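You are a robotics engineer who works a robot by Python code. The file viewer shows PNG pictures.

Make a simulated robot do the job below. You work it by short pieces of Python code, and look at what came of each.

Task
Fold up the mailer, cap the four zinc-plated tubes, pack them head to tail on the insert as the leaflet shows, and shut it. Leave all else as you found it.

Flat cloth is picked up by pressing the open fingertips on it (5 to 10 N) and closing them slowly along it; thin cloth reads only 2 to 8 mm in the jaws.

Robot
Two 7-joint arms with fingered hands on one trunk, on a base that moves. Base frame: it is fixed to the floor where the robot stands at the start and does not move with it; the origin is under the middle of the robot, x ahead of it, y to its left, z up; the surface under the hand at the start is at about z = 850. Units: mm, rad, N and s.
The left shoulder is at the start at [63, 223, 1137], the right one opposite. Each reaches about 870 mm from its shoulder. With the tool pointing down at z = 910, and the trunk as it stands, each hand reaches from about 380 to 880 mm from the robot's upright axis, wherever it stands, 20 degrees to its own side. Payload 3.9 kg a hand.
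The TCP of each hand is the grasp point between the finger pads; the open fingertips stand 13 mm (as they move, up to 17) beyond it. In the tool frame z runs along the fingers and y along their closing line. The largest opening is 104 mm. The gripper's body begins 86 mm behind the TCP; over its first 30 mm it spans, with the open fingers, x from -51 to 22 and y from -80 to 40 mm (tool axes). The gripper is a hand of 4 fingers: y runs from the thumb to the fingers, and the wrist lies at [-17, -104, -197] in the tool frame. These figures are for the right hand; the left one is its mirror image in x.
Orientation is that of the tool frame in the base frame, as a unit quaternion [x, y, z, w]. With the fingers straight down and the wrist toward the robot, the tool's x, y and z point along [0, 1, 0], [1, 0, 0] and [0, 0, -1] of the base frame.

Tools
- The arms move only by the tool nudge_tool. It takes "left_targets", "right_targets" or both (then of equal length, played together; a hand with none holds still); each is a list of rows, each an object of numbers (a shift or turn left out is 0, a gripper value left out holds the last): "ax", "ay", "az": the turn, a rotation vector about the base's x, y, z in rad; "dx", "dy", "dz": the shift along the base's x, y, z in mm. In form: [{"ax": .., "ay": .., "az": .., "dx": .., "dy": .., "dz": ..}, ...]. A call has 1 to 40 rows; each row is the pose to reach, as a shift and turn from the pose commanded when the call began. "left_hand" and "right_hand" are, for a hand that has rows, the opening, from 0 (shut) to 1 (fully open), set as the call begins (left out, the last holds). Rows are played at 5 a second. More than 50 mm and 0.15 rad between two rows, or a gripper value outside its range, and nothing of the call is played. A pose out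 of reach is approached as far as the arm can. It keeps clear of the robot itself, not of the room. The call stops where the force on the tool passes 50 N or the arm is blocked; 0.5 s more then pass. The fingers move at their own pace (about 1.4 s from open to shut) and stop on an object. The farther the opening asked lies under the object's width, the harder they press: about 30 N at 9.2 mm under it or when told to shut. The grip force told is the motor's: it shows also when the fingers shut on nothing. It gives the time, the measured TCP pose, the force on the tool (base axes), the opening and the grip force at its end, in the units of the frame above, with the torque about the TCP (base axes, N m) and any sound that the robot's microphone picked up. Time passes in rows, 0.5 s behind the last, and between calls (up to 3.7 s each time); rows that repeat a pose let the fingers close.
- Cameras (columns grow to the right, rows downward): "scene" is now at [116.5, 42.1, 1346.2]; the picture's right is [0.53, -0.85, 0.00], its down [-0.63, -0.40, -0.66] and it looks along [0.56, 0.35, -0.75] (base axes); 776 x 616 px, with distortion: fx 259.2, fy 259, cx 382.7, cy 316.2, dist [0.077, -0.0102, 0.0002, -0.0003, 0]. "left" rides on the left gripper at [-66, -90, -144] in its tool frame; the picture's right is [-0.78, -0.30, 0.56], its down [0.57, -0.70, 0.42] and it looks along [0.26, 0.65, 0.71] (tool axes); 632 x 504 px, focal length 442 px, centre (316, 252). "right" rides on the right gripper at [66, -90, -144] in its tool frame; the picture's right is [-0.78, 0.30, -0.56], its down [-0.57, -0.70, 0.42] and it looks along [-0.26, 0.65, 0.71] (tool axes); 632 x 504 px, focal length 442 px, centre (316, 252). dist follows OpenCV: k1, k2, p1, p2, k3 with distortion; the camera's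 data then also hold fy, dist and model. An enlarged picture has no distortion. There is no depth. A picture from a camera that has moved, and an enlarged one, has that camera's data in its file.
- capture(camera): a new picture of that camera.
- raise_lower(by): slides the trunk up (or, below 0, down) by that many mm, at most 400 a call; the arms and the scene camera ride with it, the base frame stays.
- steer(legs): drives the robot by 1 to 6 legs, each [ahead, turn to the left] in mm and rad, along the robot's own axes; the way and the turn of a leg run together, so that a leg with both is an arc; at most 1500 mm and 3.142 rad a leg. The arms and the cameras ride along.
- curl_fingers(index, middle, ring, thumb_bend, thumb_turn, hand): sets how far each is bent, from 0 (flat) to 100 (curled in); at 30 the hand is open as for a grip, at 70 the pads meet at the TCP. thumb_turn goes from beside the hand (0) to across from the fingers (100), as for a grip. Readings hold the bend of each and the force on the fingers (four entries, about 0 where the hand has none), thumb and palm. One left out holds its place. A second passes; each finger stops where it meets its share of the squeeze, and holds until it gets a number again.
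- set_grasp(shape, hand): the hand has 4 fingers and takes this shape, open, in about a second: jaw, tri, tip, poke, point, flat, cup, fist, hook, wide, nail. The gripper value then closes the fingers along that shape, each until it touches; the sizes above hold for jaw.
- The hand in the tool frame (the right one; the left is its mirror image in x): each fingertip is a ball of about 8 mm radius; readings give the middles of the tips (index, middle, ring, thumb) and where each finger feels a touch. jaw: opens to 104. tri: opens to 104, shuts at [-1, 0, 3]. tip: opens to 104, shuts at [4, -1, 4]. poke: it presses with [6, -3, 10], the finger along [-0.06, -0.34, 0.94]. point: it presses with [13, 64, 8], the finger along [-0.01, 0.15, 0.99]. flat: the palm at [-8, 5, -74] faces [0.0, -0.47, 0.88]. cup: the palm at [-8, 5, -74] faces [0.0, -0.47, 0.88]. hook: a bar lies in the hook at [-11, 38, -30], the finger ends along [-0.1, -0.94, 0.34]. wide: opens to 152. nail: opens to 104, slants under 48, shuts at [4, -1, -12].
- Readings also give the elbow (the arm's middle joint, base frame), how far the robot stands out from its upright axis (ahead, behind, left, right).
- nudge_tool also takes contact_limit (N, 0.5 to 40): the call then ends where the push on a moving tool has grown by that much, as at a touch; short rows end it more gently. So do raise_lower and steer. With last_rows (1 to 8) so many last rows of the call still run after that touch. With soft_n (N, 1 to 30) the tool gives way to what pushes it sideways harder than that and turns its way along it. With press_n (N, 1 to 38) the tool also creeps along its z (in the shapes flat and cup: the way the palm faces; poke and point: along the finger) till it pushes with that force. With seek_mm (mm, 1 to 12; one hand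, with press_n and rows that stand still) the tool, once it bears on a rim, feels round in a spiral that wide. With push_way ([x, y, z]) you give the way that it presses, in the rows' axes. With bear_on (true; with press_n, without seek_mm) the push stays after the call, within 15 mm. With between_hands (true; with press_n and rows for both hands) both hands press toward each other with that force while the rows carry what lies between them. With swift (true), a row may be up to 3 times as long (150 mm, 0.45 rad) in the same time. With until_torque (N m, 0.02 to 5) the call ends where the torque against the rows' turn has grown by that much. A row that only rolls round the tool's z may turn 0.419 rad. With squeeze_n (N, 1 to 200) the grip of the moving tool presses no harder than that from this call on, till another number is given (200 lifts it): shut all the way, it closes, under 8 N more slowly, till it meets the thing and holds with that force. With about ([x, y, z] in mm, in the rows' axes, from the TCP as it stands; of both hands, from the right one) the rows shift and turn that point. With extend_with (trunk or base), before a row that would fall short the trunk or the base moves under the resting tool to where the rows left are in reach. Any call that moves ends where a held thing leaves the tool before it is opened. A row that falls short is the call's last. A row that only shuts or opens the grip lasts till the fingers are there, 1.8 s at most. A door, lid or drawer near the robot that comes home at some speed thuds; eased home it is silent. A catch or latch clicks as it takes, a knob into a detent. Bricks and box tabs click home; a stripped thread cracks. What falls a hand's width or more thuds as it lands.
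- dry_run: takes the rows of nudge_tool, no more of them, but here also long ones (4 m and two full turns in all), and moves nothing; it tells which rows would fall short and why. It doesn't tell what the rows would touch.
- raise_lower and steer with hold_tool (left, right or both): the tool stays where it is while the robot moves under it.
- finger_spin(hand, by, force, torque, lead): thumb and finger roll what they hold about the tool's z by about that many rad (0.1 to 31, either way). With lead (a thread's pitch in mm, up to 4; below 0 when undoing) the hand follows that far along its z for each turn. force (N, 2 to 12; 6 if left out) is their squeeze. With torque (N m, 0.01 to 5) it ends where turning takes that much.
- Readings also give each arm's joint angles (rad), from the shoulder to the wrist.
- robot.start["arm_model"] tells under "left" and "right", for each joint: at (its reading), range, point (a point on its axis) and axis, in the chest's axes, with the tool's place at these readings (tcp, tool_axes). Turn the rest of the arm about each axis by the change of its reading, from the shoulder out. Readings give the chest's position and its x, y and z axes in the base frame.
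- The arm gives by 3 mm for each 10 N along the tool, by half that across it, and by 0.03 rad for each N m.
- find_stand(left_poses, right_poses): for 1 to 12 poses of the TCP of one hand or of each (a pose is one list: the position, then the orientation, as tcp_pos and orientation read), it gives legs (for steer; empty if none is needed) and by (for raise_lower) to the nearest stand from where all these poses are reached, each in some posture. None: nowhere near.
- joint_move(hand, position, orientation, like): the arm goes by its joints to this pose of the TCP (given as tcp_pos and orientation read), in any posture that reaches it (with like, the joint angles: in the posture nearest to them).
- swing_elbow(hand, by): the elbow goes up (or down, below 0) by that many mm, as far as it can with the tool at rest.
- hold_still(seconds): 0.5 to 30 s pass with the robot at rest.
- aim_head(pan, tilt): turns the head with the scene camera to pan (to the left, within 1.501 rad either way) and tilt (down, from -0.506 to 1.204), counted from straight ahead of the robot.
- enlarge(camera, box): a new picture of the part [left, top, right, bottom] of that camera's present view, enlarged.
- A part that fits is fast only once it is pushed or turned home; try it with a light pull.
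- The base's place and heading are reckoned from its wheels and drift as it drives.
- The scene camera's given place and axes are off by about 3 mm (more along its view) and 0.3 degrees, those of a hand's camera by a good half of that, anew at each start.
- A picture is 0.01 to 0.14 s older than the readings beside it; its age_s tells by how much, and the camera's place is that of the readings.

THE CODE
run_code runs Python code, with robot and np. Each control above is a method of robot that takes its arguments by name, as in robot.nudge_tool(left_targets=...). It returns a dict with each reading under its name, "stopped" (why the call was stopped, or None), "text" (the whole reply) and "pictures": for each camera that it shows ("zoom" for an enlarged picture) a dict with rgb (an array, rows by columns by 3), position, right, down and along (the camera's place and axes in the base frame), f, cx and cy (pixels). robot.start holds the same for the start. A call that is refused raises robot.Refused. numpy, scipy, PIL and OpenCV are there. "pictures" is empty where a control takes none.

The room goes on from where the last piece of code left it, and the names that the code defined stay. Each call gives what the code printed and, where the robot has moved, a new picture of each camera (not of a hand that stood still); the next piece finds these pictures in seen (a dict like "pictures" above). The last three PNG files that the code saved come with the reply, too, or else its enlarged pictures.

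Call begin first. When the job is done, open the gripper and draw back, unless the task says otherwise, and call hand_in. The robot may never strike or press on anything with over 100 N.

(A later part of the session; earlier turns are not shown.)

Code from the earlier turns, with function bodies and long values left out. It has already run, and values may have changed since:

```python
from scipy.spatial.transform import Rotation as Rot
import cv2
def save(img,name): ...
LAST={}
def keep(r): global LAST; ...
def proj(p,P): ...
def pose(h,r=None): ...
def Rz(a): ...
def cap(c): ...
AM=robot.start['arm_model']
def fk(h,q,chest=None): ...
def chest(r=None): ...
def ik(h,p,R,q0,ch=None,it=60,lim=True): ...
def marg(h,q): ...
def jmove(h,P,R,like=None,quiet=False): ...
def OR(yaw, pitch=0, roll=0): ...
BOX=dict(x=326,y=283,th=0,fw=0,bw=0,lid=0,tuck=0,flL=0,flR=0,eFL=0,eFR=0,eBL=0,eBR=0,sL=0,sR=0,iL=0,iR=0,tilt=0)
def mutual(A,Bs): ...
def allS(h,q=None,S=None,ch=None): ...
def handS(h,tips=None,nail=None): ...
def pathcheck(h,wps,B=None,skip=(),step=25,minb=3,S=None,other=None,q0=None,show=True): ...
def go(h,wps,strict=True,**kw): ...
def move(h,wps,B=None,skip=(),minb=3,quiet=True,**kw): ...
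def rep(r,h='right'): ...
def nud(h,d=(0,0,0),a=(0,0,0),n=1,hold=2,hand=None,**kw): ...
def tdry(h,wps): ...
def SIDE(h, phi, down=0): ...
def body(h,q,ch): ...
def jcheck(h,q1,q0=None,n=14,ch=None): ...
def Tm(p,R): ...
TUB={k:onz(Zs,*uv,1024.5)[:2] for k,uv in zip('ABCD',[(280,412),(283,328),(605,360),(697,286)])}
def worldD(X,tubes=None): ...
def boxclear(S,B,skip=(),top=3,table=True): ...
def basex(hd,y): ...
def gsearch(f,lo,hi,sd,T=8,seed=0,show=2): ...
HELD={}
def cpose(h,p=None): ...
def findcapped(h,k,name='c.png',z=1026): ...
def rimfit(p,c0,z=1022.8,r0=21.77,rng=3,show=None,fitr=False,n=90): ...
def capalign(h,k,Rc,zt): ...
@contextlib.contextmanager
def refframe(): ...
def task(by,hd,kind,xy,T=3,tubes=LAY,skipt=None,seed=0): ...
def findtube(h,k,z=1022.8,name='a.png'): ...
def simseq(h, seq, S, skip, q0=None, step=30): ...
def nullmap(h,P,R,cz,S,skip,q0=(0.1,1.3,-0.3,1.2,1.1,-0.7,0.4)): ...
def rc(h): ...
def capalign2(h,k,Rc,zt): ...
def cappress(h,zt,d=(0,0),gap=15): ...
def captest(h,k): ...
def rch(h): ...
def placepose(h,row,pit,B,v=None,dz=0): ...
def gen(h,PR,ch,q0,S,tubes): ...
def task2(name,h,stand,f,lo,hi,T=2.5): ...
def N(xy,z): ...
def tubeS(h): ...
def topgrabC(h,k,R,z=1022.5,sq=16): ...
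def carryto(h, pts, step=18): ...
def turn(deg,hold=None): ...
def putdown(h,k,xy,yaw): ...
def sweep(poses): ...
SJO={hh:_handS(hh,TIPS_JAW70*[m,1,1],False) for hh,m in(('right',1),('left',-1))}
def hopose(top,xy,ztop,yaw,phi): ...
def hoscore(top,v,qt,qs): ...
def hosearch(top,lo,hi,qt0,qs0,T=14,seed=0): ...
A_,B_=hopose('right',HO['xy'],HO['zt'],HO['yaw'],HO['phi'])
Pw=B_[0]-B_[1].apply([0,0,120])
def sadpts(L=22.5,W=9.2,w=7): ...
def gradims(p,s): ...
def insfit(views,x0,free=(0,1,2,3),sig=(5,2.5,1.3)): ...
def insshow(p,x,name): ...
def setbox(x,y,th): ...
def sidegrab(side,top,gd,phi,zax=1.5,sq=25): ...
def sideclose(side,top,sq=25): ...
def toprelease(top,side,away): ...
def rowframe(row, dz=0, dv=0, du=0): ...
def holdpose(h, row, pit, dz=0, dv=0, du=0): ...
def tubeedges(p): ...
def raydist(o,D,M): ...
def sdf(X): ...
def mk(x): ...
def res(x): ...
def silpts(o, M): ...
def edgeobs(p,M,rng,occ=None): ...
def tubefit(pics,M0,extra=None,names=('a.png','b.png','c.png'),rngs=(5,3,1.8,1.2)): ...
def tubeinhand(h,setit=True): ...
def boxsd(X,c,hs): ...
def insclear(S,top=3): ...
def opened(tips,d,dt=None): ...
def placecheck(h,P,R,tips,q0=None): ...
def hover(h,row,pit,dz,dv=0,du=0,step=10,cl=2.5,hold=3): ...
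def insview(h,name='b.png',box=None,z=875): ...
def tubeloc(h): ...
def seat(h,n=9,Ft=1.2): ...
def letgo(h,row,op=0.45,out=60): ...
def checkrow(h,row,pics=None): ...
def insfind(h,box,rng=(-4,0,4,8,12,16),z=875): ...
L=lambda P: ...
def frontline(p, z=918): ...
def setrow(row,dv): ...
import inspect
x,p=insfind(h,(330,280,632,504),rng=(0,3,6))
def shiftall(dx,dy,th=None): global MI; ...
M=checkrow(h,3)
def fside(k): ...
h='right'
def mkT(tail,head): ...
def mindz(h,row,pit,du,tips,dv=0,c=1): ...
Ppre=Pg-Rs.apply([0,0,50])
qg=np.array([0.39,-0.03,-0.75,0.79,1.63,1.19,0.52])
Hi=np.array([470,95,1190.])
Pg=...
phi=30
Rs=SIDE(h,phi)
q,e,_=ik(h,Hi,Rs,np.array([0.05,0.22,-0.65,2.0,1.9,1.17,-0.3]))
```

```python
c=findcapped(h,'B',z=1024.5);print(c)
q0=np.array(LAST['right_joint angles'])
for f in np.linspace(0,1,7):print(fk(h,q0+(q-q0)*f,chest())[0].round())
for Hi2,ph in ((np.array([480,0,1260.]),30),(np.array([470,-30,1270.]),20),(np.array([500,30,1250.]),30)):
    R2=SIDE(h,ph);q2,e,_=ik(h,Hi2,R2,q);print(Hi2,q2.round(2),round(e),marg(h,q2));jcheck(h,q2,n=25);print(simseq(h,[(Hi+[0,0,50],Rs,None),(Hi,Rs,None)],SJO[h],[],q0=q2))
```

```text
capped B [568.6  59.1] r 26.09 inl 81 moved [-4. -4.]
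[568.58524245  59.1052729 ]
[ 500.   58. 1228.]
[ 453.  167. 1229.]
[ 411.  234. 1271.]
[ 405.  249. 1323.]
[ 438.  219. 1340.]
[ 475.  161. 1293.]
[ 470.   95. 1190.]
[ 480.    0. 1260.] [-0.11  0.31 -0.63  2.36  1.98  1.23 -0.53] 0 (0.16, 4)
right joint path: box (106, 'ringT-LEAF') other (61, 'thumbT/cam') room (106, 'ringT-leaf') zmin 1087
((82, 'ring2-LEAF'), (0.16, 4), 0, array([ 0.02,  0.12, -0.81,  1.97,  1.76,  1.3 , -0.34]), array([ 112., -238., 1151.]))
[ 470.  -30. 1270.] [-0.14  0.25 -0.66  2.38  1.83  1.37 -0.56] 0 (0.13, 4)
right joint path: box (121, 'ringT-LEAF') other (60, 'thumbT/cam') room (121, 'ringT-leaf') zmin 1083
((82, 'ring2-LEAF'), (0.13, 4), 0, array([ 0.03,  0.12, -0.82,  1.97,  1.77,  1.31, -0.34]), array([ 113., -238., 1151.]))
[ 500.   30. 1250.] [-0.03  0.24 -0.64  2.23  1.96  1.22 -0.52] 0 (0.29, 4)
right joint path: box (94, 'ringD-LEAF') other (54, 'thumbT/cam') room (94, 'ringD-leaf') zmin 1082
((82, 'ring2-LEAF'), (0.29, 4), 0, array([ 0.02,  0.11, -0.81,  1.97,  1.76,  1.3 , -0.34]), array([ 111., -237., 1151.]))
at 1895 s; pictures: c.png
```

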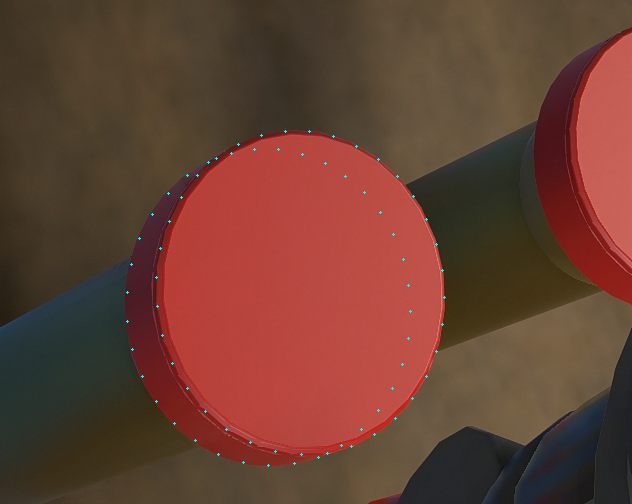

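```python
r=move(h,[(np.array([540,0,1235.]),None)],step=30);rc(h)
Hi2=np.array([500,30,1250.]);q2,e,_=ik(h,Hi2,Rs,q)
if jcheck(h,q2,n=25)>55:
    r=jmove(h,Hi2,Rs,like=q2);rc(h)
```

```text
right box (111, 'thumbT-LEAF') other (221, 'indexD/cam') room (178, 'palm-leaf') marg (0.38, 6) e0
   clear right (178, 'palm-leaf') [(109, 'thumbT-LEAF'), (193, 'indexT-tubeB'), (204, 'middleT-tubeD')] elb [ 281. -291. 1229.] q [ 0.49  0.5  -0.3   2.05  0.63 -1.61  0.24]
right joint path: box (94, 'ringD-LEAF') other (95, 'thumbT/cam') room (94, 'ringD-leaf') zmin 1082
t=1900.7 stop=None
 right pos=[499.9, 31.6, 1249.3] q=[0.684, 0.183, 0.682, -0.184] F=[0.2, -0.5, 0.2] T=[-0.05, 0.02, 0.01] open=76.9 g=0.0 ff=[0.0, 0.0, 0.0, 0.1, 0.0, 0.0]
  stops so far: 2
base [-52.7, -44.6, 0.314] chest [-52.7, -44.0, 1439.0] out [673.0, 236.0, 471.0, 438.0] elb [-4.8, 382.5, 1223.2] [343.3, -311.2, 1321.3] 
 qL [0.272, 0.688, -0.478, 1.888, 0.421, -1.045, 0.438] 
 qR [0.869, 0.792, -1.285, 2.19, 2.615, 1.962, 0.033]
   clear right (128, 'palm-leaf') [(92, 'ringD-LEAF'), (188, 'ringT-tubeB'), (219, 'ringT-tubeD')] elb [ 343. -311. 1321.] q [ 0.87  0.79 -1.28  2.19  2.62  1.96  0.03]
at 1901 s; pictures: scene, right
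```

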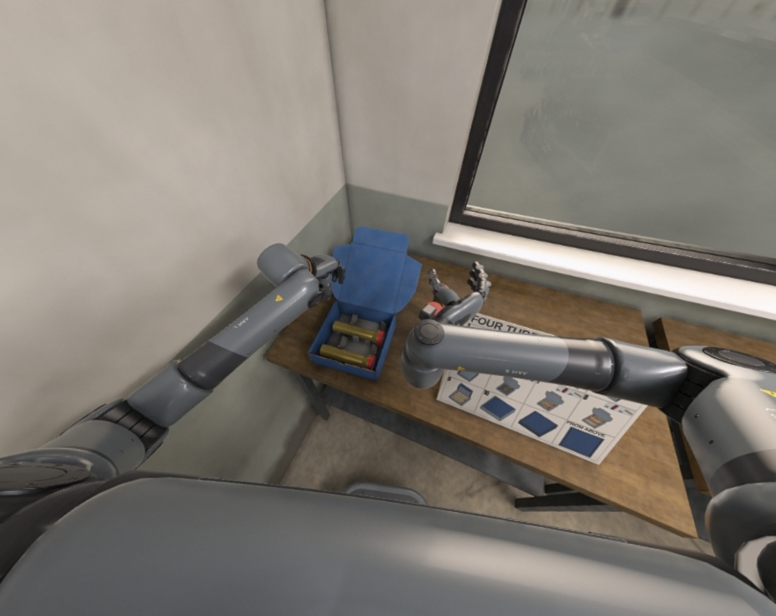

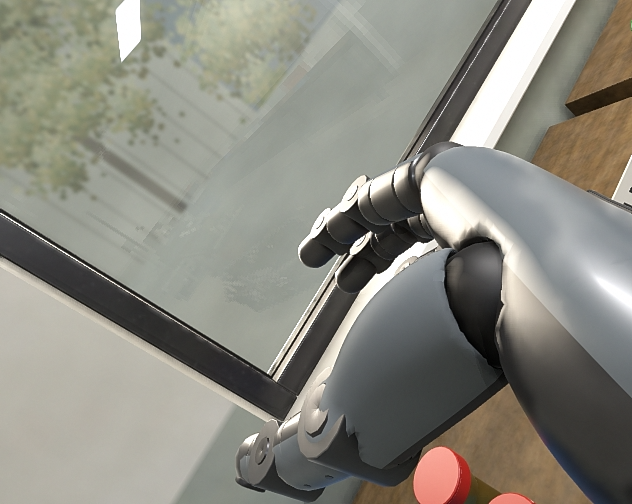

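```python
r=keep(robot.swing_elbow(hand=h,by=-150));print(r['stopped']);rc(h)
print(simseq(h,[(Hi+[0,0,50],Rs,None),(Hi,Rs,None),(np.r_[470,95,1000],Rs,None)],SJO[h],[]))
```

```text
None
   clear right (130, 'palm-leaf') [(95, 'ringD-LEAF'), (190, 'ringT-tubeB'), (220, 'ringT-tubeD')] elb [ 173. -309. 1176.] q [ 0.13  0.42 -0.73  2.23  2.08  1.42 -0.43]
((39, 'middleT-tubeB'), (0.28, 4), 0, array([ 0.23,  0.09, -1.01,  1.26,  1.78,  1.44,  0.27]), array([ 159., -205., 1161.]))
at 1902 s; pictures: scene
```

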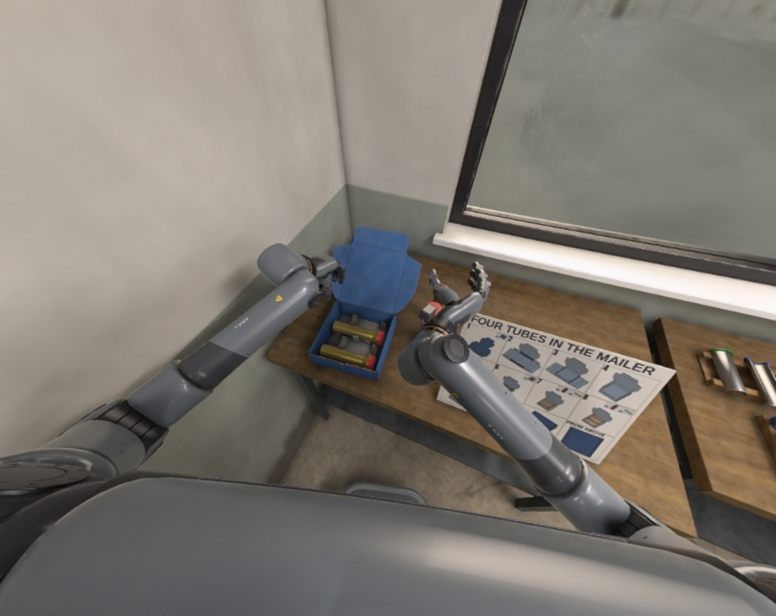

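```python
for P in ([470,95,1225],[470,95,1130],[470,95,1050],[470,92,985]):
    r=move(h,[(np.array(P,float),Rs)],step=25,minb=20);assert rc(h)>20
rep(r,h)
```

```text
right box (92, 'ringD-LEAF') other (115, 'thumbD/cam') room (133, 'palm-leaf') marg (0.32, 4) e0
   clear right (155, 'palm-leaf') [(103, 'ringD-LEAF'), (164, 'ringT-tubeB'), (206, 'ringT-tubeD')] elb [ 167. -253. 1162.] q [ 0.19  0.24 -0.88  2.06  1.92  1.49 -0.39]
right box (61, 'ringP-LEAF') other (117, 'thumbD/cam') room (114, 'palm-leaf') marg (0.51, 4) e0
   clear right (113, 'palm-leaf') [(62, 'ringP-LEAF'), (76, 'ringT-tubeB'), (145, 'ringT-tubeD')] elb [ 160. -249. 1162.] q [ 0.17  0.23 -0.95  1.79  1.85  1.46 -0.11]
right box (41, 'middleT-tubeB') other (133, 'cam/cam') room (84, 'palm-leaf') marg (0.55, 6) e0
   clear right (86, 'palm-leaf') [(43, 'middleT-tubeB'), (50, 'ringP-LEAF'), (105, 'flange-sR')] elb [ 155. -231. 1158.] q [ 0.19  0.16 -0.99  1.5   1.8   1.45  0.11]
right box (38, 'indexT-tubeB') other (172, 'cam/cam') room (62, 'palm-leaf') marg (0.46, 2) e0
   clear right (62, 'palm-leaf') [(40, 'indexT-tubeB'), (47, 'middle1-LEAF'), (60, 'thumbT-sR')] elb [ 159. -197. 1163.] q [ 0.24  0.06 -1.01  1.17  1.76  1.43  0.33]
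None [468.8, 91.7, 983.5] F [0.1, -0.3, 0.3] op 76.9 0.0 [0.0, 0.0, 0.0, 0.0, 0.0, 0.0] []
at 1907 s; pictures: scene, right
```

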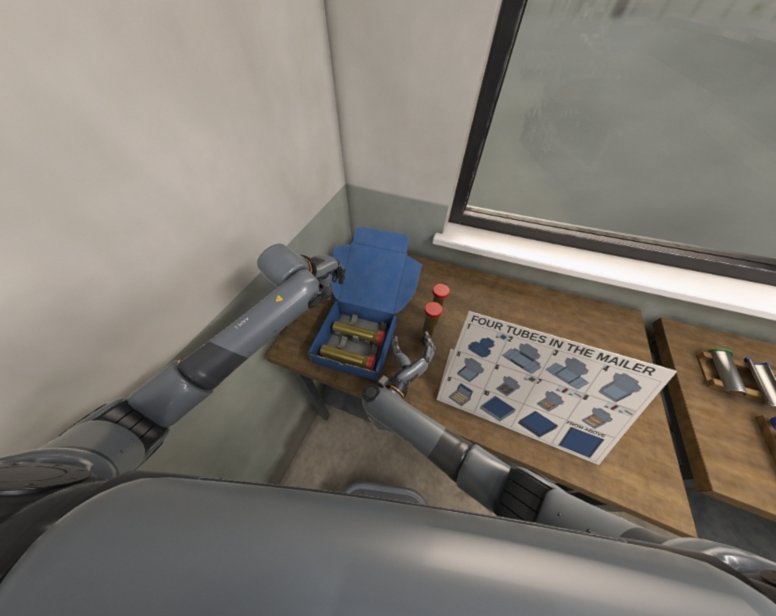

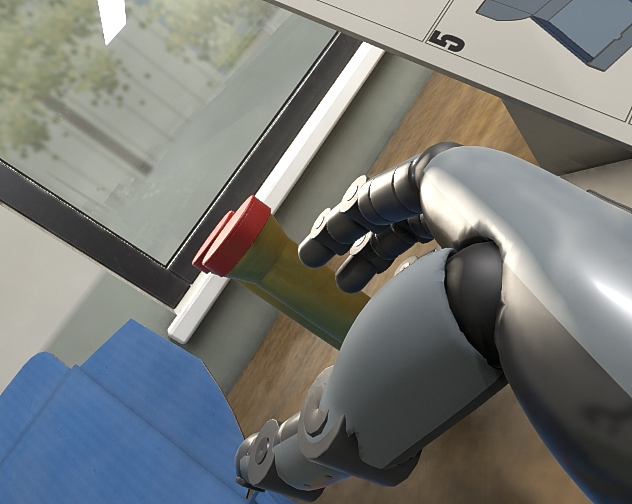

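```python
cB=np.array([570.5,61.])
Pg=np.r_[cB,1024.5-68]-Rs.apply([0,-1,3])
r=move(h,[(Pg+[-52,0,0],Rs)],step=12,minb=10,contact_limit=3,hand=0.8);rc(h)
p=cap(h);M=tubefit([p],Tm(np.r_[cB,849.5],Rz(0)),lambda M:np.r_[(M[2,3]-849.5)*3,M[0,2]*600,M[1,2]*600]);print(M[:3,3].round(1),(M@[0,0,175,1]).round(1))
```

```text
right box (19, 'indexT-tubeB') other (214, 'cam/cam') room (12, 'palm-leaf') marg (0.47, 2) e0
Traceback (most recent call last):
  File "code351", line 3, in <module>
    r=move(h,[(Pg+[-52,0,0],Rs)],step=12,minb=10,contact_limit=3,hand=0.8);rc(h)
  File "code93", line 4, in move
    if not c['ok']:raise Exception('path not clear')
                   ^^^^^^^^^^^^^^^^^^^^^^^^^^^^^^^^^
Exception: path not clear
at 1907 s; pictures: none, as the robot has not moved
```

```python
p=cap(h);im=p['rgb'].copy()
a=N((377,-42),851);b=N((530,-31),1112)
for t in np.linspace(0,1,30):
    u=proj(p,(a+(b-a)*t)[None])[0];cv2.circle(im,tuple(int(x) for x in u),2,(255,0,0),-1)
save(im,'a.png')
for ph in (26,30):
  R=SIDE(h,ph);Pg=np.r_[cB,1024.5-68]-R.apply([0,-1,3])
  for d in ([-75,20,10],[-52,8,0],[-25,3,0],[0,0,0]):
    q,e,_=ik(h,Pg+d,R,LAST['right_joint angles']);A=allS(h,q,handS(h,opened(np.array(LAST['right_fingertips']),3)))
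    print(ph,d,boxclear(A,BOX,(),4),marg(h,q))
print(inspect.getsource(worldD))
```

```text
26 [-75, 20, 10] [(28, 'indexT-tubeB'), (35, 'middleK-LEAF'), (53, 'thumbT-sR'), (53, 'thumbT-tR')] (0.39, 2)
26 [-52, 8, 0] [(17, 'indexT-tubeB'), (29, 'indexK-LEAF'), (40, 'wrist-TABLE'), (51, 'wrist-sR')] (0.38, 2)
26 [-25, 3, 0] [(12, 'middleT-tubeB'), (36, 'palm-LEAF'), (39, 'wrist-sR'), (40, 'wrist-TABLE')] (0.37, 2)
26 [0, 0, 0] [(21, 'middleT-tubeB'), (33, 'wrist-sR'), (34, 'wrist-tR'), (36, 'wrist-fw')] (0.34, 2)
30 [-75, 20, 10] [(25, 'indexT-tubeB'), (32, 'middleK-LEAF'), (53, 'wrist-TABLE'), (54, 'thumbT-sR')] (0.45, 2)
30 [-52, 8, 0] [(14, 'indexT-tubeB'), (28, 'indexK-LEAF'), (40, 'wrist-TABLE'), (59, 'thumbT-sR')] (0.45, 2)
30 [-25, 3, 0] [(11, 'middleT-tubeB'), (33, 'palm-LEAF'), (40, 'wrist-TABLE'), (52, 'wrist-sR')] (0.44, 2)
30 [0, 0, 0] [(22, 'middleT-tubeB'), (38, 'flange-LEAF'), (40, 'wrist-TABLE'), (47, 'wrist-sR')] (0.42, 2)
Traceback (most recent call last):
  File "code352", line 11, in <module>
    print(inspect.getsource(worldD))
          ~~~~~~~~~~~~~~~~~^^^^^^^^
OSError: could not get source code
at 1907 s; pictures: a.png
```

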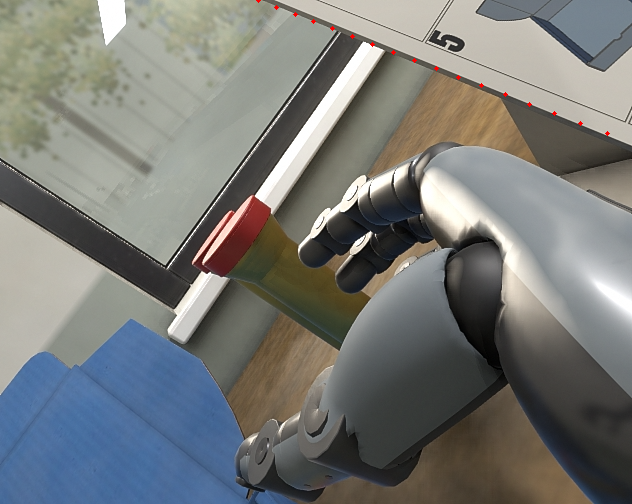

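```python
Rs=SIDE(h,28);Pg=np.r_[cB,1024.5-68]-Rs.apply([0,-1,3])
r=go(h,[(Pg+[-80,20,5],Rs),(Pg+[-52,4,0],Rs)],step=10,hold=3,quiet=True,contact_limit=2.5,hand=0.86);rep(r,h);rc(h)
p=cap(h);M=tubefit([p],Tm(np.r_[cB,849.5],Rz(0)),lambda M:np.r_[(M[2,3]-849.5)*3,M[0,2]*600,M[1,2]*600]);print(M[:3,3].round(1),(M@[0,0,175,1]).round(1))
```

```text
None [517.9, 63.1, 957.8] F [-0.7, -0.4, 0.9] op 89.9 0.0 [0.1, 0.0, 0.0, 0.1, 0.0, 0.0] []
   clear right (20, 'palm-leaf') [(21, 'middleT-tubeB'), (25, 'indexK-LEAF'), (58, 'thumbT-sR')] elb [ 180. -180. 1167.] q [ 0.32  0.03 -0.93  0.95  1.77  1.36  0.45]
fit change [-3.5  0.9  3.5  0.   0. ] n [47] inl 38
[567.  62. 853.] [5.670e+02 6.190e+01 1.028e+03 1.000e+00]
at 1911 s; pictures: scene, right, a.png
```

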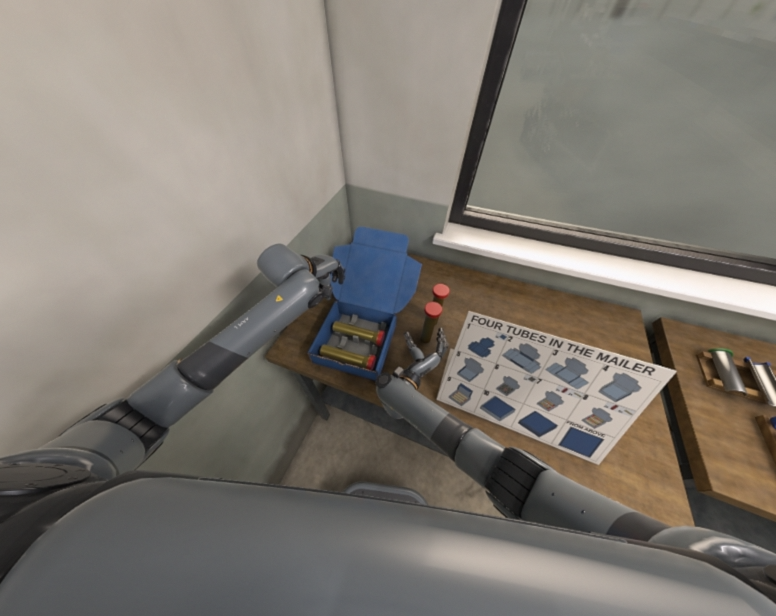

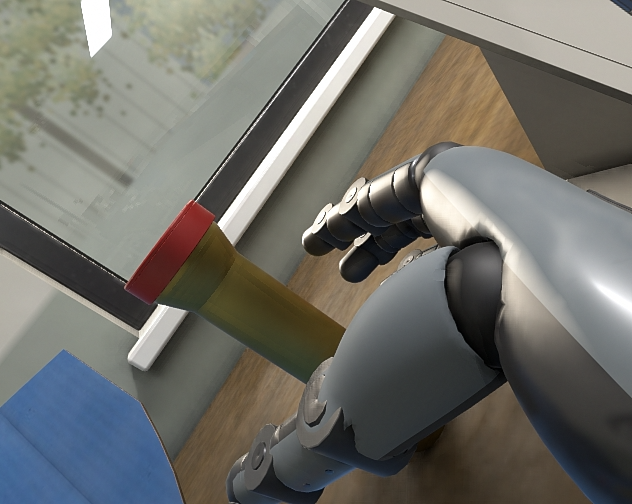

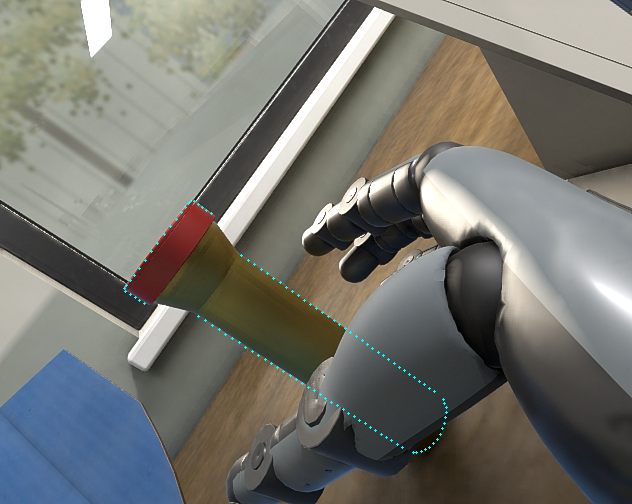

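```python
cB=np.array([568.,61.5]);Pg=np.r_[cB,1024.5-66]-Rs.apply([0,-1.5,3.5])
r=go(h,[(Pg-Rs.apply([0,0,22]),Rs),(Pg,Rs)],step=7,hold=3,quiet=True,contact_limit=2);rep(r,h);rc(h)
p=cap(h);M=tubefit([p],Tm(np.r_[cB,852],Rz(0)),lambda M:np.r_[M[0,2]*600,M[1,2]*600]);T=np.linalg.inv(Tm(*cpose(h,p)))@M;print(M[:3,3].round(1),'in hand',T[:3,3].round(1),(T@[0,0,175,1]).round(1))
```

```text
None [563.7, 57.7, 958.3] F [0.4, 0.4, 0.0] op 89.9 0.1 [0.0, 0.1, 0.0, 0.1, 0.1, 0.1] []
   clear right (24, 'palm-leaf') [(25, 'indexT-tubeB'), (39, 'middle1-LEAF'), (42, 'wrist-sR')] elb [ 205. -157. 1186.] q [ 0.45 -0.01 -0.9   0.76  1.8   1.3   0.55]
fit change [-1.  -0.1  2.8  0.4  0. ] n [53] inl 45
[567.   61.7 854.8] in hand [-104.    -2.2    4.8] [71.  -2.2  5.4  1. ]
at 1913 s; pictures: scene, right, a.png
```

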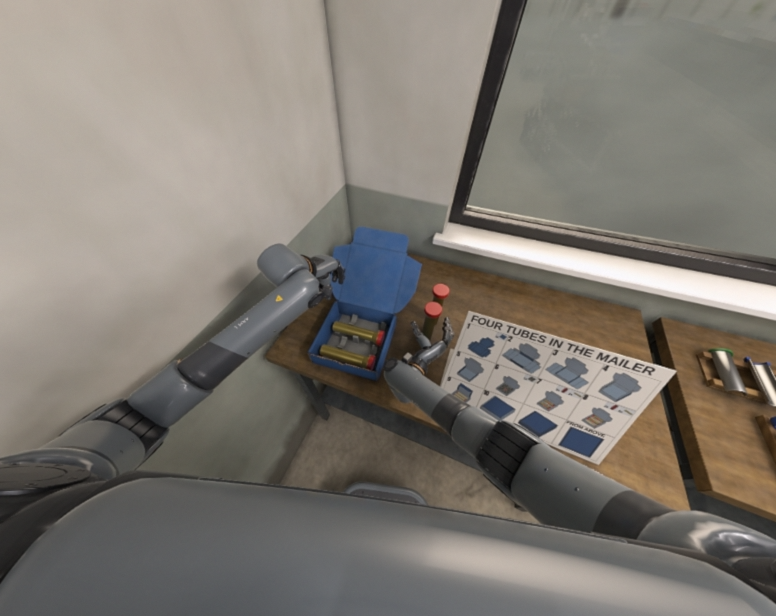

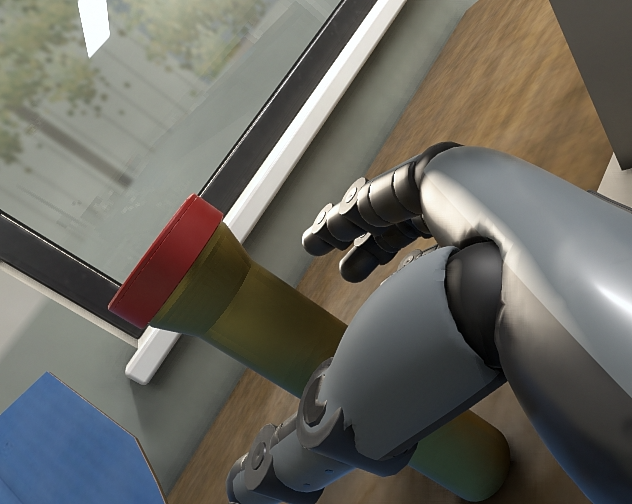

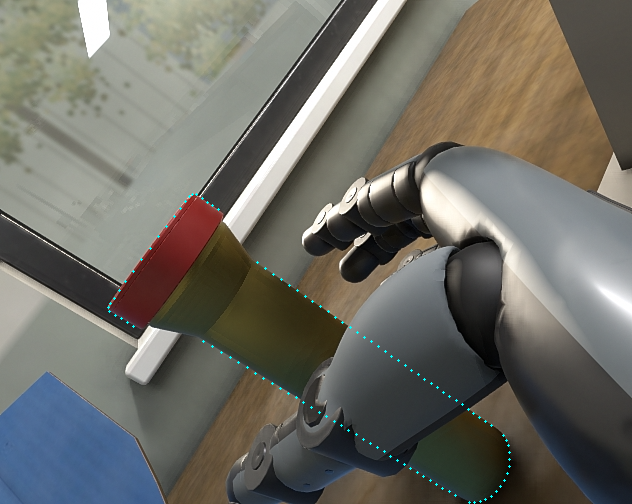

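```python
r=nud(h,tuple(Rs.apply([0,0,1.])),hand=0.5,hold=5)
r=nud(h,hand=0.0,squeeze_n=6,hold=12);print(r.get('right_touch'),r['right_fingertips'],r['right_mean force'])
r=nud(h,hand=0.0,squeeze_n=22,hold=6);print(r.get('right_touch'),r['right_fingertips'],r['right_mean force'])
HELD[h]=dict(k='B',T=T);T=tubeinhand(h)
```

```text
None [565.0, 57.2, 958.4] F [0.0, 0.2, -0.2] op 51.6 0.0 [0.1, 0.0, 0.1, 0.0, 0.0, 0.0] []
None [565.1, 56.9, 958.3] F [1.2, 0.5, 0.0] op 31.1 5.9 [3.3, 2.6, 1.1, 0.0, 6.1, 0.0] []
[[9.1, 16.9, 4.3], [-11.1, 16.0, 3.7], [-31.9, 16.7, 2.0], [0.4, -18.5, 2.9]] [[8.8, 23.1, 5.0], [-10.6, 22.8, 3.4], [-31.4, 23.4, 0.9], [0.1, -24.3, 2.8]] [0.43, -0.63, 0.02]
None [565.0, 57.0, 958.5] F [0.4, -1.5, 0.7] op 28.4 22.2 [11.8, 6.3, 3.2, 0.0, 20.8, 0.0] []
[[8.9, 17.1, 4.5], [-10.6, 17.2, 4.0], [-32.5, 16.8, 1.9], [-0.6, -19.1, 3.5]] [[9.0, 22.1, 3.8], [-10.6, 22.8, 3.4], [-30.9, 21.5, -0.1], [-1.5, -24.0, 3.3]] [0.62, -0.7, 0.59]
fit change [ 0.6  0.4 -0.9 -0.8  1.8] n [55] inl 43
tube in hand: tail [-104.9   -2.5    3.7] head [70.  -2.1  7.8]
at 1920 s; pictures: scene, right, a.png
```

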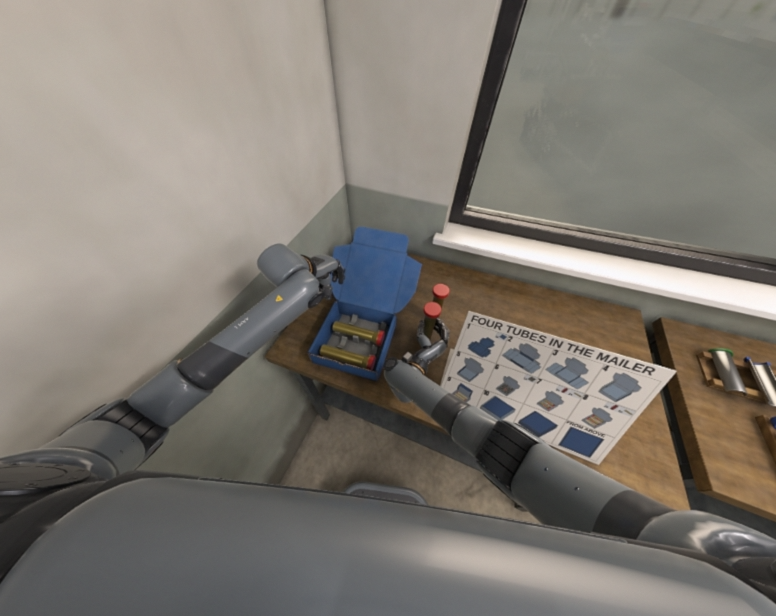

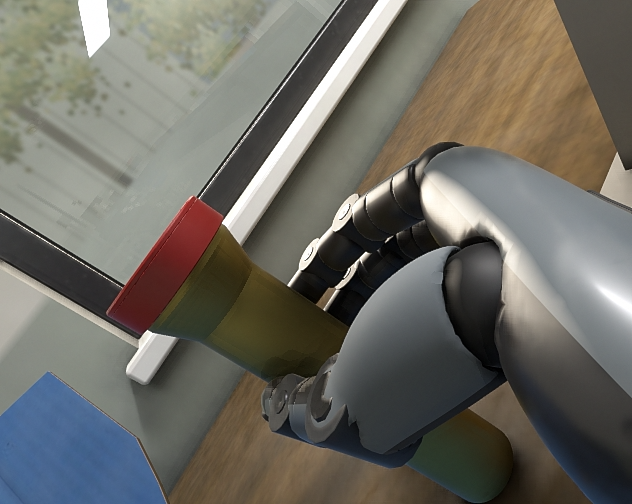

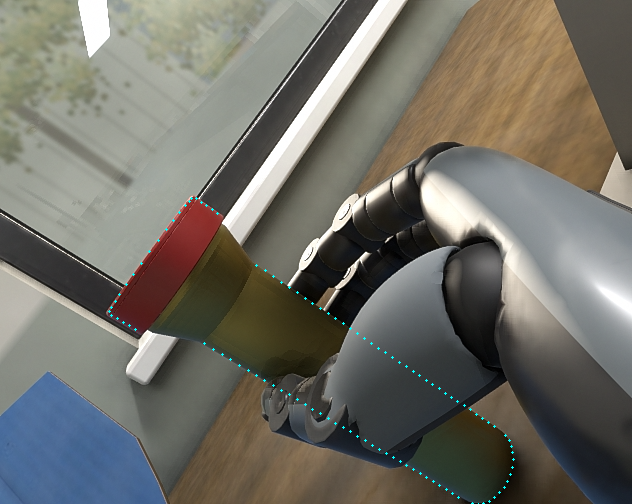

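```python
TUB.pop('B')
r=go(h,[(pose(h)[0]+[0,3,18],None)],step=5,hold=4,quiet=True);rep(r,h);print('weight',r.get(h+'_mean force'))
for row,pit,dz in((2,9,13),(4,22,24)):
    P,R=holdpose(h,row,pit,dz=dz)
    for cz in (1440,1380,1320,1260,1200):
        ch=(np.r_[chest()[0][:2],cz],chest()[1]);q,e,_=ik(h,P,R,np.array([.8,.1,-.8,.8,.6,-.5,.8]),ch)
        print(row,cz,q.round(2),round(e),marg(h,q),fk(h,q,ch)[2][3].round(),boxclear([s for s in body(h,q,ch) if s[0] not in('palm','cam','flange')],BOX,(),1))
```

```text
None [565.6, 61.8, 975.5] F [-0.9, 0.4, -3.0] op 28.0 21.8 [12.1, 5.9, 2.7, 0.1, 20.8, 0.1] []
weight [-0.08, -0.36, -3.21]
2 1440 [ 0.92 -0.4  -1.92  0.34  0.4  -0.92  1.99] 0 (0.0, 2) [ 196.  -26. 1261.] [(107, 'fore-fw')]
2 1380 [ 0.61 -0.35 -0.96  0.69 -0.52 -1.11  1.59] 0 (0.06, 2) [ 182.  -58. 1166.] [(106, 'fore-fw')]
2 1320 [ 0.61 -0.27 -0.98  0.96 -0.44 -1.29  1.47] 0 (0.13, 2) [ 195.  -73. 1100.] [(106, 'fore-fw')]
2 1260 [ 0.66 -0.24 -0.97  1.13 -0.36 -1.44  1.39] 0 (0.17, 2) [ 211.  -76. 1046.] [(106, 'fore-fw')]
2 1200 [ 0.74 -0.21 -0.95  1.26 -0.29 -1.58  1.33] 0 (0.19, 2) [228. -72. 999.] [(94, 'elbow-TABLE')]
4 1440 [ 0.92 -0.4  -2.57  0.08  0.81 -0.79  2.12] 58 (0.0, 2) [ 197.  -40. 1248.] [(73, 'fore-fw')]
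4 1380 [ 1.11 -0.4  -2.57  0.23  0.95 -0.84  2.1 ] 7 (0.0, 2) [ 220.  -22. 1221.] [(53, 'fore-fw')]
4 1320 [ 0.83 -0.33 -0.89  0.52 -0.62 -1.01  1.67] 0 (0.07, 2) [ 219.  -38. 1142.] [(46, 'fore-fw')]
4 1260 [ 0.81 -0.26 -0.88  0.8  -0.53 -1.17  1.5 ] 0 (0.15, 2) [ 232.  -56. 1075.] [(46, 'fore-fw')]
4 1200 [ 0.86 -0.21 -0.88  0.97 -0.44 -1.3   1.39] 0 (0.19, 2) [ 249.  -61. 1023.] [(47, 'fore-fw')]
at 1922 s; pictures: scene, right
```

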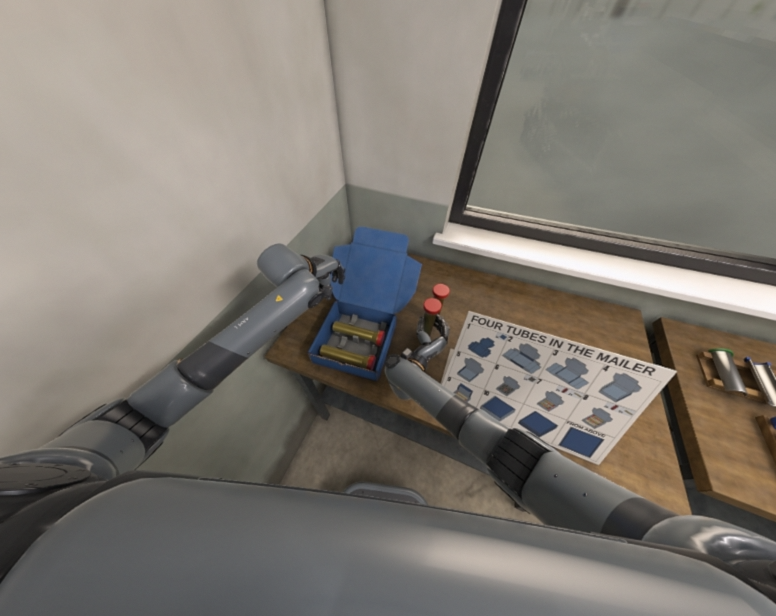

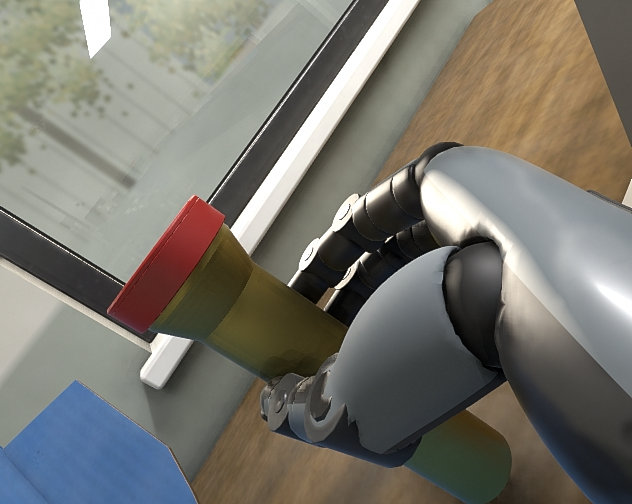

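```python
def chH(hd,cz,xy=None):
    return (np.r_[chest()[0][:2] if xy is None else xy,cz],Rz(hd).as_matrix())
print(chest())
rs=np.random.RandomState(0)
for hd in (18,28,38):
  for cz in (1320,1250):
    for row,pit,dz in((2,9,13),(4,22,24)):
        P,R=holdpose(h,row,pit,dz=dz);ch=chH(hd,cz);best=[]
        for i in range(8):
            q,e,_=ik(h,P,R,np.array([1.,.1,-.8,.9,.0,-1.2,1.2])+rs.randn(7)*[.3,.3,.5,.1,.4,.1,.3],ch,it=30)
            if e<1:best.append((marg(h,q),q.round(2).tolist(),fk(h,q,ch)[2][3].round().tolist()))
        print(hd,cz,row,max(best) if best else None)
```

```text
(array([ -52.8,  -42.2, 1439.9]), array([[ 9.52e-01,  3.06e-01, -6.00e-04],
       [-3.06e-01,  9.52e-01,  0.00e+00],
       [ 5.00e-04,  2.00e-04,  1.00e+00]]))
18 1320 2 None
18 1320 4 None
18 1250 2 None
18 1250 4 None
28 1320 2 None
28 1320 4 None
28 1250 2 None
28 1250 4 None
38 1320 2 None
38 1320 4 None
38 1250 2 None
38 1250 4 None
at 1922 s; pictures: none, as the robot has not moved
```

```python
def chH(hd,cz,xy=None):
    return (np.r_[chest()[0][:2] if xy is None else xy,cz],Rz(hd).as_matrix().T)
for hd in (18,28,38):
  for cz in (1320,1250):
    for row,pit,dz in((2,9,13),(4,22,24)):
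        P,R=holdpose(h,row,pit,dz=dz);ch=chH(hd,cz);best=[]
        for i in range(8):
            q,e,_=ik(h,P,R,np.array([1.,.1,-.8,.9,.0,-1.2,1.2])+rs.randn(7)*[.3,.3,.5,.1,.4,.1,.3],ch,it=30)
            if e<1:best.append((marg(h,q),q.round(2).tolist(),fk(h,q,ch)[2][3].round().tolist()))
        print(hd,cz,row,max(best) if best else None)
print([ (hd,basex(hd,-45)) for hd in (18,28,38)])
```

```text
18 1320 2 ((0.34, 2), [0.92, -0.06, -1.41, 1.08, 0.09, -1.37, 1.77], [273.0, -86.0, 1143.0])
18 1320 4 ((0.28, 2), [1.17, -0.12, -1.74, 0.74, 0.25, -1.13, 1.99], [285.0, -50.0, 1190.0])
18 1250 2 ((0.27, 2), [0.78, -0.13, -1.1, 1.2, -0.17, -1.51, 1.49], [246.0, -85.0, 1051.0])
18 1250 4 ((0.35, 2), [1.05, -0.05, -1.32, 0.95, -0.04, -1.29, 1.72], [292.0, -74.0, 1104.0])
28 1320 2 ((0.53, 6), [0.83, 0.16, -1.32, 1.3, 0.04, -1.48, 1.8], [309.0, -89.0, 1128.0])
28 1320 4 ((0.5, 2), [0.85, 0.1, -1.25, 0.97, -0.2, -1.27, 1.8], [302.0, -69.0, 1134.0])
28 1250 2 ((0.4, 2), [0.62, -0.0, -0.95, 1.38, -0.29, -1.58, 1.44], [254.0, -82.0, 1022.0])
28 1250 4 ((0.57, 2), [0.89, 0.17, -1.17, 1.19, -0.16, -1.41, 1.67], [321.0, -80.0, 1075.0])
38 1320 2 ((0.5, 6), [0.48, 0.17, -0.93, 1.41, -0.32, -1.51, 1.57], [270.0, -89.0, 1072.0])
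38 1320 4 ((0.66, 6), [0.65, 0.27, -1.03, 1.19, -0.35, -1.34, 1.72], [316.0, -76.0, 1104.0])
38 1250 2 ((0.37, 2), [0.38, -0.03, -0.67, 1.51, -0.55, -1.57, 1.27], [218.0, -66.0, 990.0])
38 1250 4 ((0.58, 2), [0.57, 0.17, -0.77, 1.34, -0.49, -1.41, 1.45], [291.0, -72.0, 1019.0])
[(18, np.float64(11.661631244813123)), (28, np.float64(1.8441549147754017)), (38, np.float64(-3.3189989505954713))]
at 1922 s; pictures: none, as the robot has not moved
```

```python
ch13=chH(17.85,1300);RS=[];qr=np.array([.95,-.08,-1.35,1.1,0,-1.4,1.7])
for row,pit,dz in((2,9,13),(2,9,150),(4,22,24),(4,22,150)):
    P,R=holdpose(h,row,pit,dz=dz);q,e,_=ik(h,P,R,qr,ch13);RS+=allS(h,q,tubeS(h),ch13);print(q.round(2),round(e),marg(h,q),fk(h,q,ch13)[2][3].round())
def fpark(v,q0):
    P=v[:3];R=OR(v[3],v[4]);q,e,_=ik('left',P,R,LAST['left_joint angles'],ch13,it=30)
    if e>2:return -100-e,q,None
    S=allS('left',q,None,ch13);bc=boxclear(S,BOX,(),1)[0];mu=mutual(S,RS);m=marg('left',q)
    return min(bc[0],mu[0],m[0]*200),q,(bc,mu,m,fk('left',q,ch13)[2][3].round())
o=gsearch(fpark,[100,300,1000,-20,0],[560,480,1450,50,80],np.array([40,30,40,15,15]),T=14,show=4)
```

```text
[ 0.9  -0.06 -1.33  1.13  0.04 -1.42  1.71] 0 (0.34, 2) [ 270.  -89. 1119.]
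[ 1.02 -0.01 -1.14  1.4   0.11 -1.69  1.55] 0 (0.32, 6) [ 298.  -85. 1151.]
[ 1.02 -0.13 -1.41  0.76 -0.05 -1.17  1.81] 0 (0.27, 2) [ 273.  -61. 1145.]
[ 1.12  0.01 -1.22  1.13  0.01 -1.42  1.6 ] 0 (0.41, 2) [ 311.  -80. 1175.]
   81 [ 550.  425. 1442.    9.   20.] [ 1.31  0.84 -0.28  1.41  0.87 -1.52  0.32] ((82, 'elbow-WALL'), (81, 'elbow/wristback'), (0.49, 6), array([ 160.,  409., 1322.]))
   78 [ 537.  387. 1399.    6.   17.] [ 1.19  0.82 -0.26  1.6   0.87 -1.57  0.39] ((78, 'elbow-WALL'), (79, 'elbow/wristback'), (0.44, 6), array([ 154.,  413., 1287.]))
   77 [ 553.  392. 1273.  -14.    4.] [ 1.12  0.81 -0.35  1.39  1.16 -1.5  -0.02] ((78, 'elbow-WALL'), (77, 'fore/wristback'), (0.5, 6), array([ 150.,  413., 1268.]))
   68 [ 486.  462. 1381.   10.   64.] [ 0.41  0.78  0.06  2.04  0.36 -0.63  0.5 ] ((68, 'elbow-WALL'), (68, 'fore/wristback'), (0.47, 4), array([  15.,  418., 1129.]))
at 1922 s; pictures: none, as the robot has not moved
```

```python
for P in ([540,80,990],[495,100,1020],[480,100,1120]):
    c=pathcheck(h,[(np.array(P,float),Rs)],S=tubeS(h),skip=[('held','TABLE')]);assert c['box'][0]>20
    r=go(h,[(np.array(P,float),Rs)],step=15,quiet=True);assert not r['stopped'];assert rc(h)>15
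RL=OR(8,18)
for P in ([490,350,1200],[520,370,1300],[545,400,1410]):
    r=move('left',[(np.array(P,float),RL)],step=30,minb=40);assert rc('left')>45
```

```text
right box (39, 'palm-LEAF') other (193, 'fore/cam') room (27, 'palm-leaf') marg (0.45, 2) e0
   clear right (32, 'palm-leaf') [(39, 'indexK-LEAF'), (49, 'wrist-sR'), (51, 'wrist-tR')] elb [ 190. -184. 1174.] q [ 0.35  0.06 -0.9   1.05  1.81  1.34  0.36]
right box (40, 'middleK-LEAF') other (163, 'cam/cam') room (41, 'palm-leaf') marg (0.47, 2) e0
   clear right (70, 'palm-leaf') [(57, 'middleK-LEAF'), (73, 'flange-sR'), (74, 'flange-tR')] elb [ 168. -198. 1165.] q [ 0.26  0.07 -0.95  1.26  1.8   1.43  0.21]
right box (56, 'held-sR') other (116, 'cam/cam') room (78, 'palm-leaf') marg (0.51, 2) e0
   clear right (108, 'palm-leaf') [(70, 'ringP-LEAF'), (145, 'ringT-tubeD'), (161, 'flange-sR')] elb [ 165. -235. 1159.] q [ 0.2   0.18 -0.94  1.7   1.85  1.48 -0.09]
left box (100, 'elbow-WALL') other (123, 'cam/cam') room (100, 'elbow-wall') marg (0.52, 4) e0
   clear left (98, 'elbow-wall') [(98, 'elbow-WALL'), (232, 'middleT-lid'), (234, 'middleT-flL')] elb [   8.  389. 1235.] q [ 0.31  0.7  -0.38  2.    0.35 -1.08  0.55]
left box (80, 'elbow-WALL') other (176, 'cam/cam') room (80, 'elbow-wall') marg (0.52, 4) e0
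   clear left (81, 'elbow-wall') [(81, 'elbow-WALL'), (285, 'middleT-tuck'), (288, 'middleT-lid')] elb [  64.  404. 1280.] q [ 0.56  0.74 -0.31  1.93  0.54 -1.24  0.5 ]
left box (73, 'elbow-WALL') other (252, 'fore/cam') room (73, 'elbow-wall') marg (0.61, 4) e0
   clear left (74, 'elbow-wall') [(74, 'elbow-WALL'), (357, 'indexT-tuck'), (373, 'middleT-lid')] elb [ 114.  414. 1339.] q [ 0.85  0.77 -0.25  1.76  0.7  -1.38  0.42]
at 1930 s; pictures: scene, right, left
```

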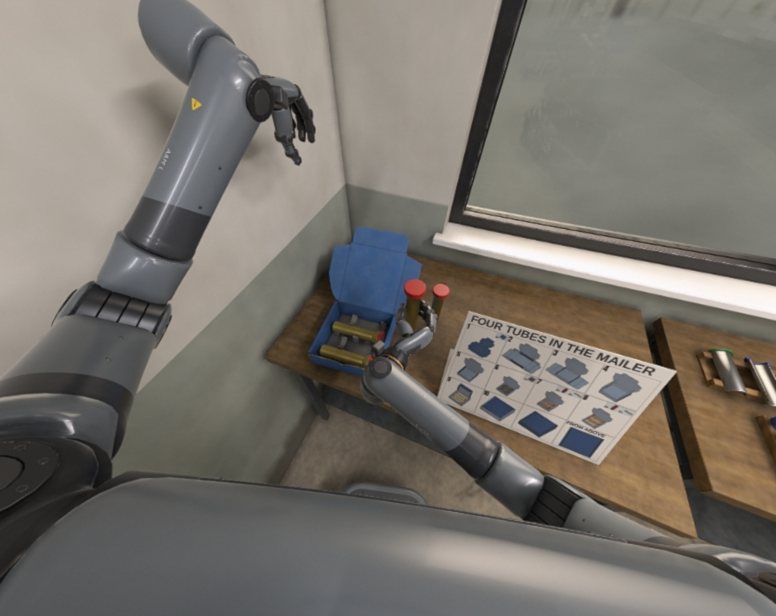

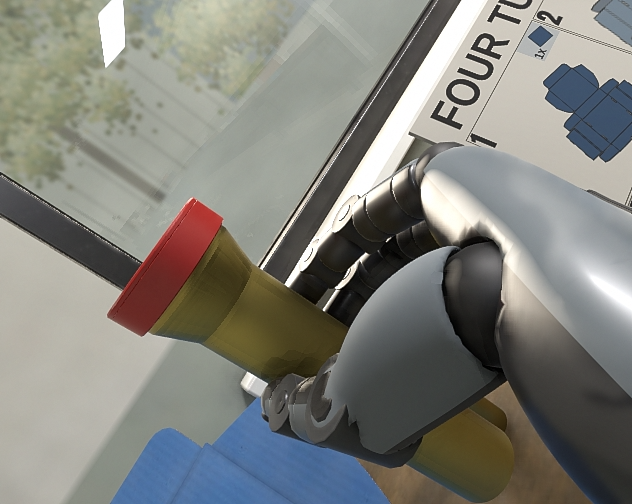

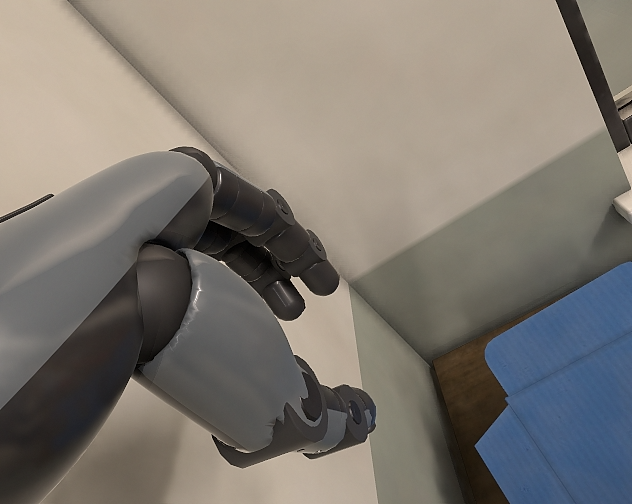

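```python
qA=np.array(LAST['right_joint angles']);ch=chest();oth=allS('left')
def jpath(h,qA,qB,n=10,ch=None,show=True):
    ch=ch or chest();W=[];oth=allS('left' if h=='right' else 'right',ch=ch)
    for f in np.linspace(0,1,n+1)[1:]:
        q=qA+(qB-qA)*f;p,T,pts,_=fk(h,q,ch);A=allS(h,q,tubeS(h),ch);W.append((p,Rot.from_matrix(T)))
        if show:print(p.round(),q.round(2),boxclear(A,BOX,(),1)[0],mutual(A,oth))
    return W
for P in (np.array([450,190,1130.]),):
    _,R=holdpose(h,2,9,dz=150)
    qB,e,_=ik(h,P,R,np.array([.6,0,-1.1,1.4,0.1,-1.4,1.5]));print(qB.round(2),e,marg(h,qB));W=jpath(h,qA,qB)
```

```text
[ 0.69  0.21 -1.09  1.69 -0.09 -1.64  1.43] 0.006868811849794209 (0.37, 6)
[ 474.  174. 1187.] [ 0.25  0.19 -0.96  1.7   1.65  1.17  0.07] (137, 'ringK-LEAF') (241, 'held/thumbT')
[ 438.  241. 1236.] [ 0.3   0.19 -0.97  1.7   1.46  0.86  0.22] (172, 'wrist-sR') (180, 'held/thumbD')
[ 386.  295. 1254.] [ 0.35  0.19 -0.99  1.7   1.27  0.55  0.37] (184, 'wristback-sR') (122, 'held/fore')
[ 336.  331. 1242.] [ 0.4   0.19 -1.    1.7   1.07  0.24  0.52] (185, 'wristback-LEAF') (86, 'held/fore')
[ 302.  348. 1206.] [ 0.45  0.2  -1.01  1.7   0.88 -0.08  0.67] (186, 'wristback-LEAF') (84, 'held/fore')
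[ 294.  346. 1161.] [ 0.5   0.2  -1.03  1.7   0.69 -0.39  0.82] (150, 'held-fw') (108, 'held/elbow')
[ 313.  326. 1119.] [ 0.54  0.2  -1.04  1.69  0.49 -0.7   0.97] (123, 'held-fw') (157, 'held/elbow')
[ 355.  291. 1096.] [ 0.59  0.21 -1.06  1.69  0.3  -1.01  1.13] (127, 'held-fw') (164, 'cam/fore')
[ 405.  244. 1100.] [ 0.64  0.21 -1.07  1.69  0.1  -1.33  1.28] (139, 'held-iR') (165, 'cam/fore')
[ 450.  190. 1130.] [ 0.69  0.21 -1.09  1.69 -0.09 -1.64  1.43] (126, 'held-LEAF') (163, 'wristback/fore')
at 1930 s; pictures: none, as the robot has not moved
```

```python
def jfollow(h,PB,RB,qB,n=10,minc=35):
    for k in range(n,0,-1):
        qA=np.array(LAST[h+'_joint angles']);ch=chest();q=qA+(qB-qA)/k;p,T,_,_=fk(h,q,ch);p0,T0,_,_=fk(h,qA,ch);P0,R0=pose(h)
        P=PB if k==1 else p;R=RB if k==1 else Rot.from_matrix(T)
        c=pathcheck(h,[(P,R)],S=tubeS(h),show=False);assert c['box'][0]>minc and c['other'][0]>minc,c
        t=tdry(h,[(P,R)]);assert 'every row' in t,t
        r=go(h,[(P,R)],step=30,astep=.12,hold=0,quiet=True);assert not r['stopped'],r['stopped']
        qn=np.array(LAST[h+'_joint angles']);print(k,pose(h)[0].round(),qn.round(2),'dev %.2f'%np.abs(qn-q).max(),c['box'],c['other'])
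        assert np.abs(qn-q).max()<.6
PB=np.array([450,190,1130.]);RB=R
jfollow(h,PB,RB,qB);rc(h);print(LAST['right_touch'])
```

```text
10 [ 473.  172. 1187.] [ 0.34  0.26 -1.04  1.71  1.75  1.27  0.09] dev 0.10 (85, 'ringP-LEAF') (241, 'held/thumbT')
9 [ 438.  241. 1238.] [ 0.5   0.31 -1.14  1.71  1.66  1.07  0.24] dev 0.12 (148, 'ringK-LEAF') (182, 'held/thumbD')
8 [ 380.  294. 1262.] [ 0.65  0.36 -1.25  1.72  1.57  0.86  0.38] dev 0.13 (173, 'wrist-sR') (116, 'held/fore')
7 [ 319.  332. 1255.] [ 0.81  0.39 -1.36  1.72  1.51  0.64  0.49] dev 0.18 (184, 'wristback-LEAF') (71, 'held/fore')
6 [ 266.  349. 1226.] [ 0.96  0.41 -1.45  1.73  1.49  0.41  0.54] dev 0.25 (180, 'held-WALL') (53, 'held/fore')
5 [ 233.  353. 1187.] [ 1.09  0.4  -1.48  1.73  1.7   0.11  0.37] dev 0.52 (179, 'held-sL') (52, 'held/elbow')
4 [ 219.  338. 1141.] [ 1.5   0.34 -1.76  1.7   2.08  0.09  0.28] dev 0.83 (150, 'held-fw') (62, 'held/elbow')
Traceback (most recent call last):
  File "code362", line 11, in <module>
    jfollow(h,PB,RB,qB);rc(h);print(LAST['right_touch'])
    ~~~~~~~^^^^^^^^^^^^
  File "code362", line 9, in jfollow
    assert np.abs(qn-q).max()<.6
           ^^^^^^^^^^^^^^^^^^^^^
AssertionError
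at 1939 s; pictures: scene, right
```

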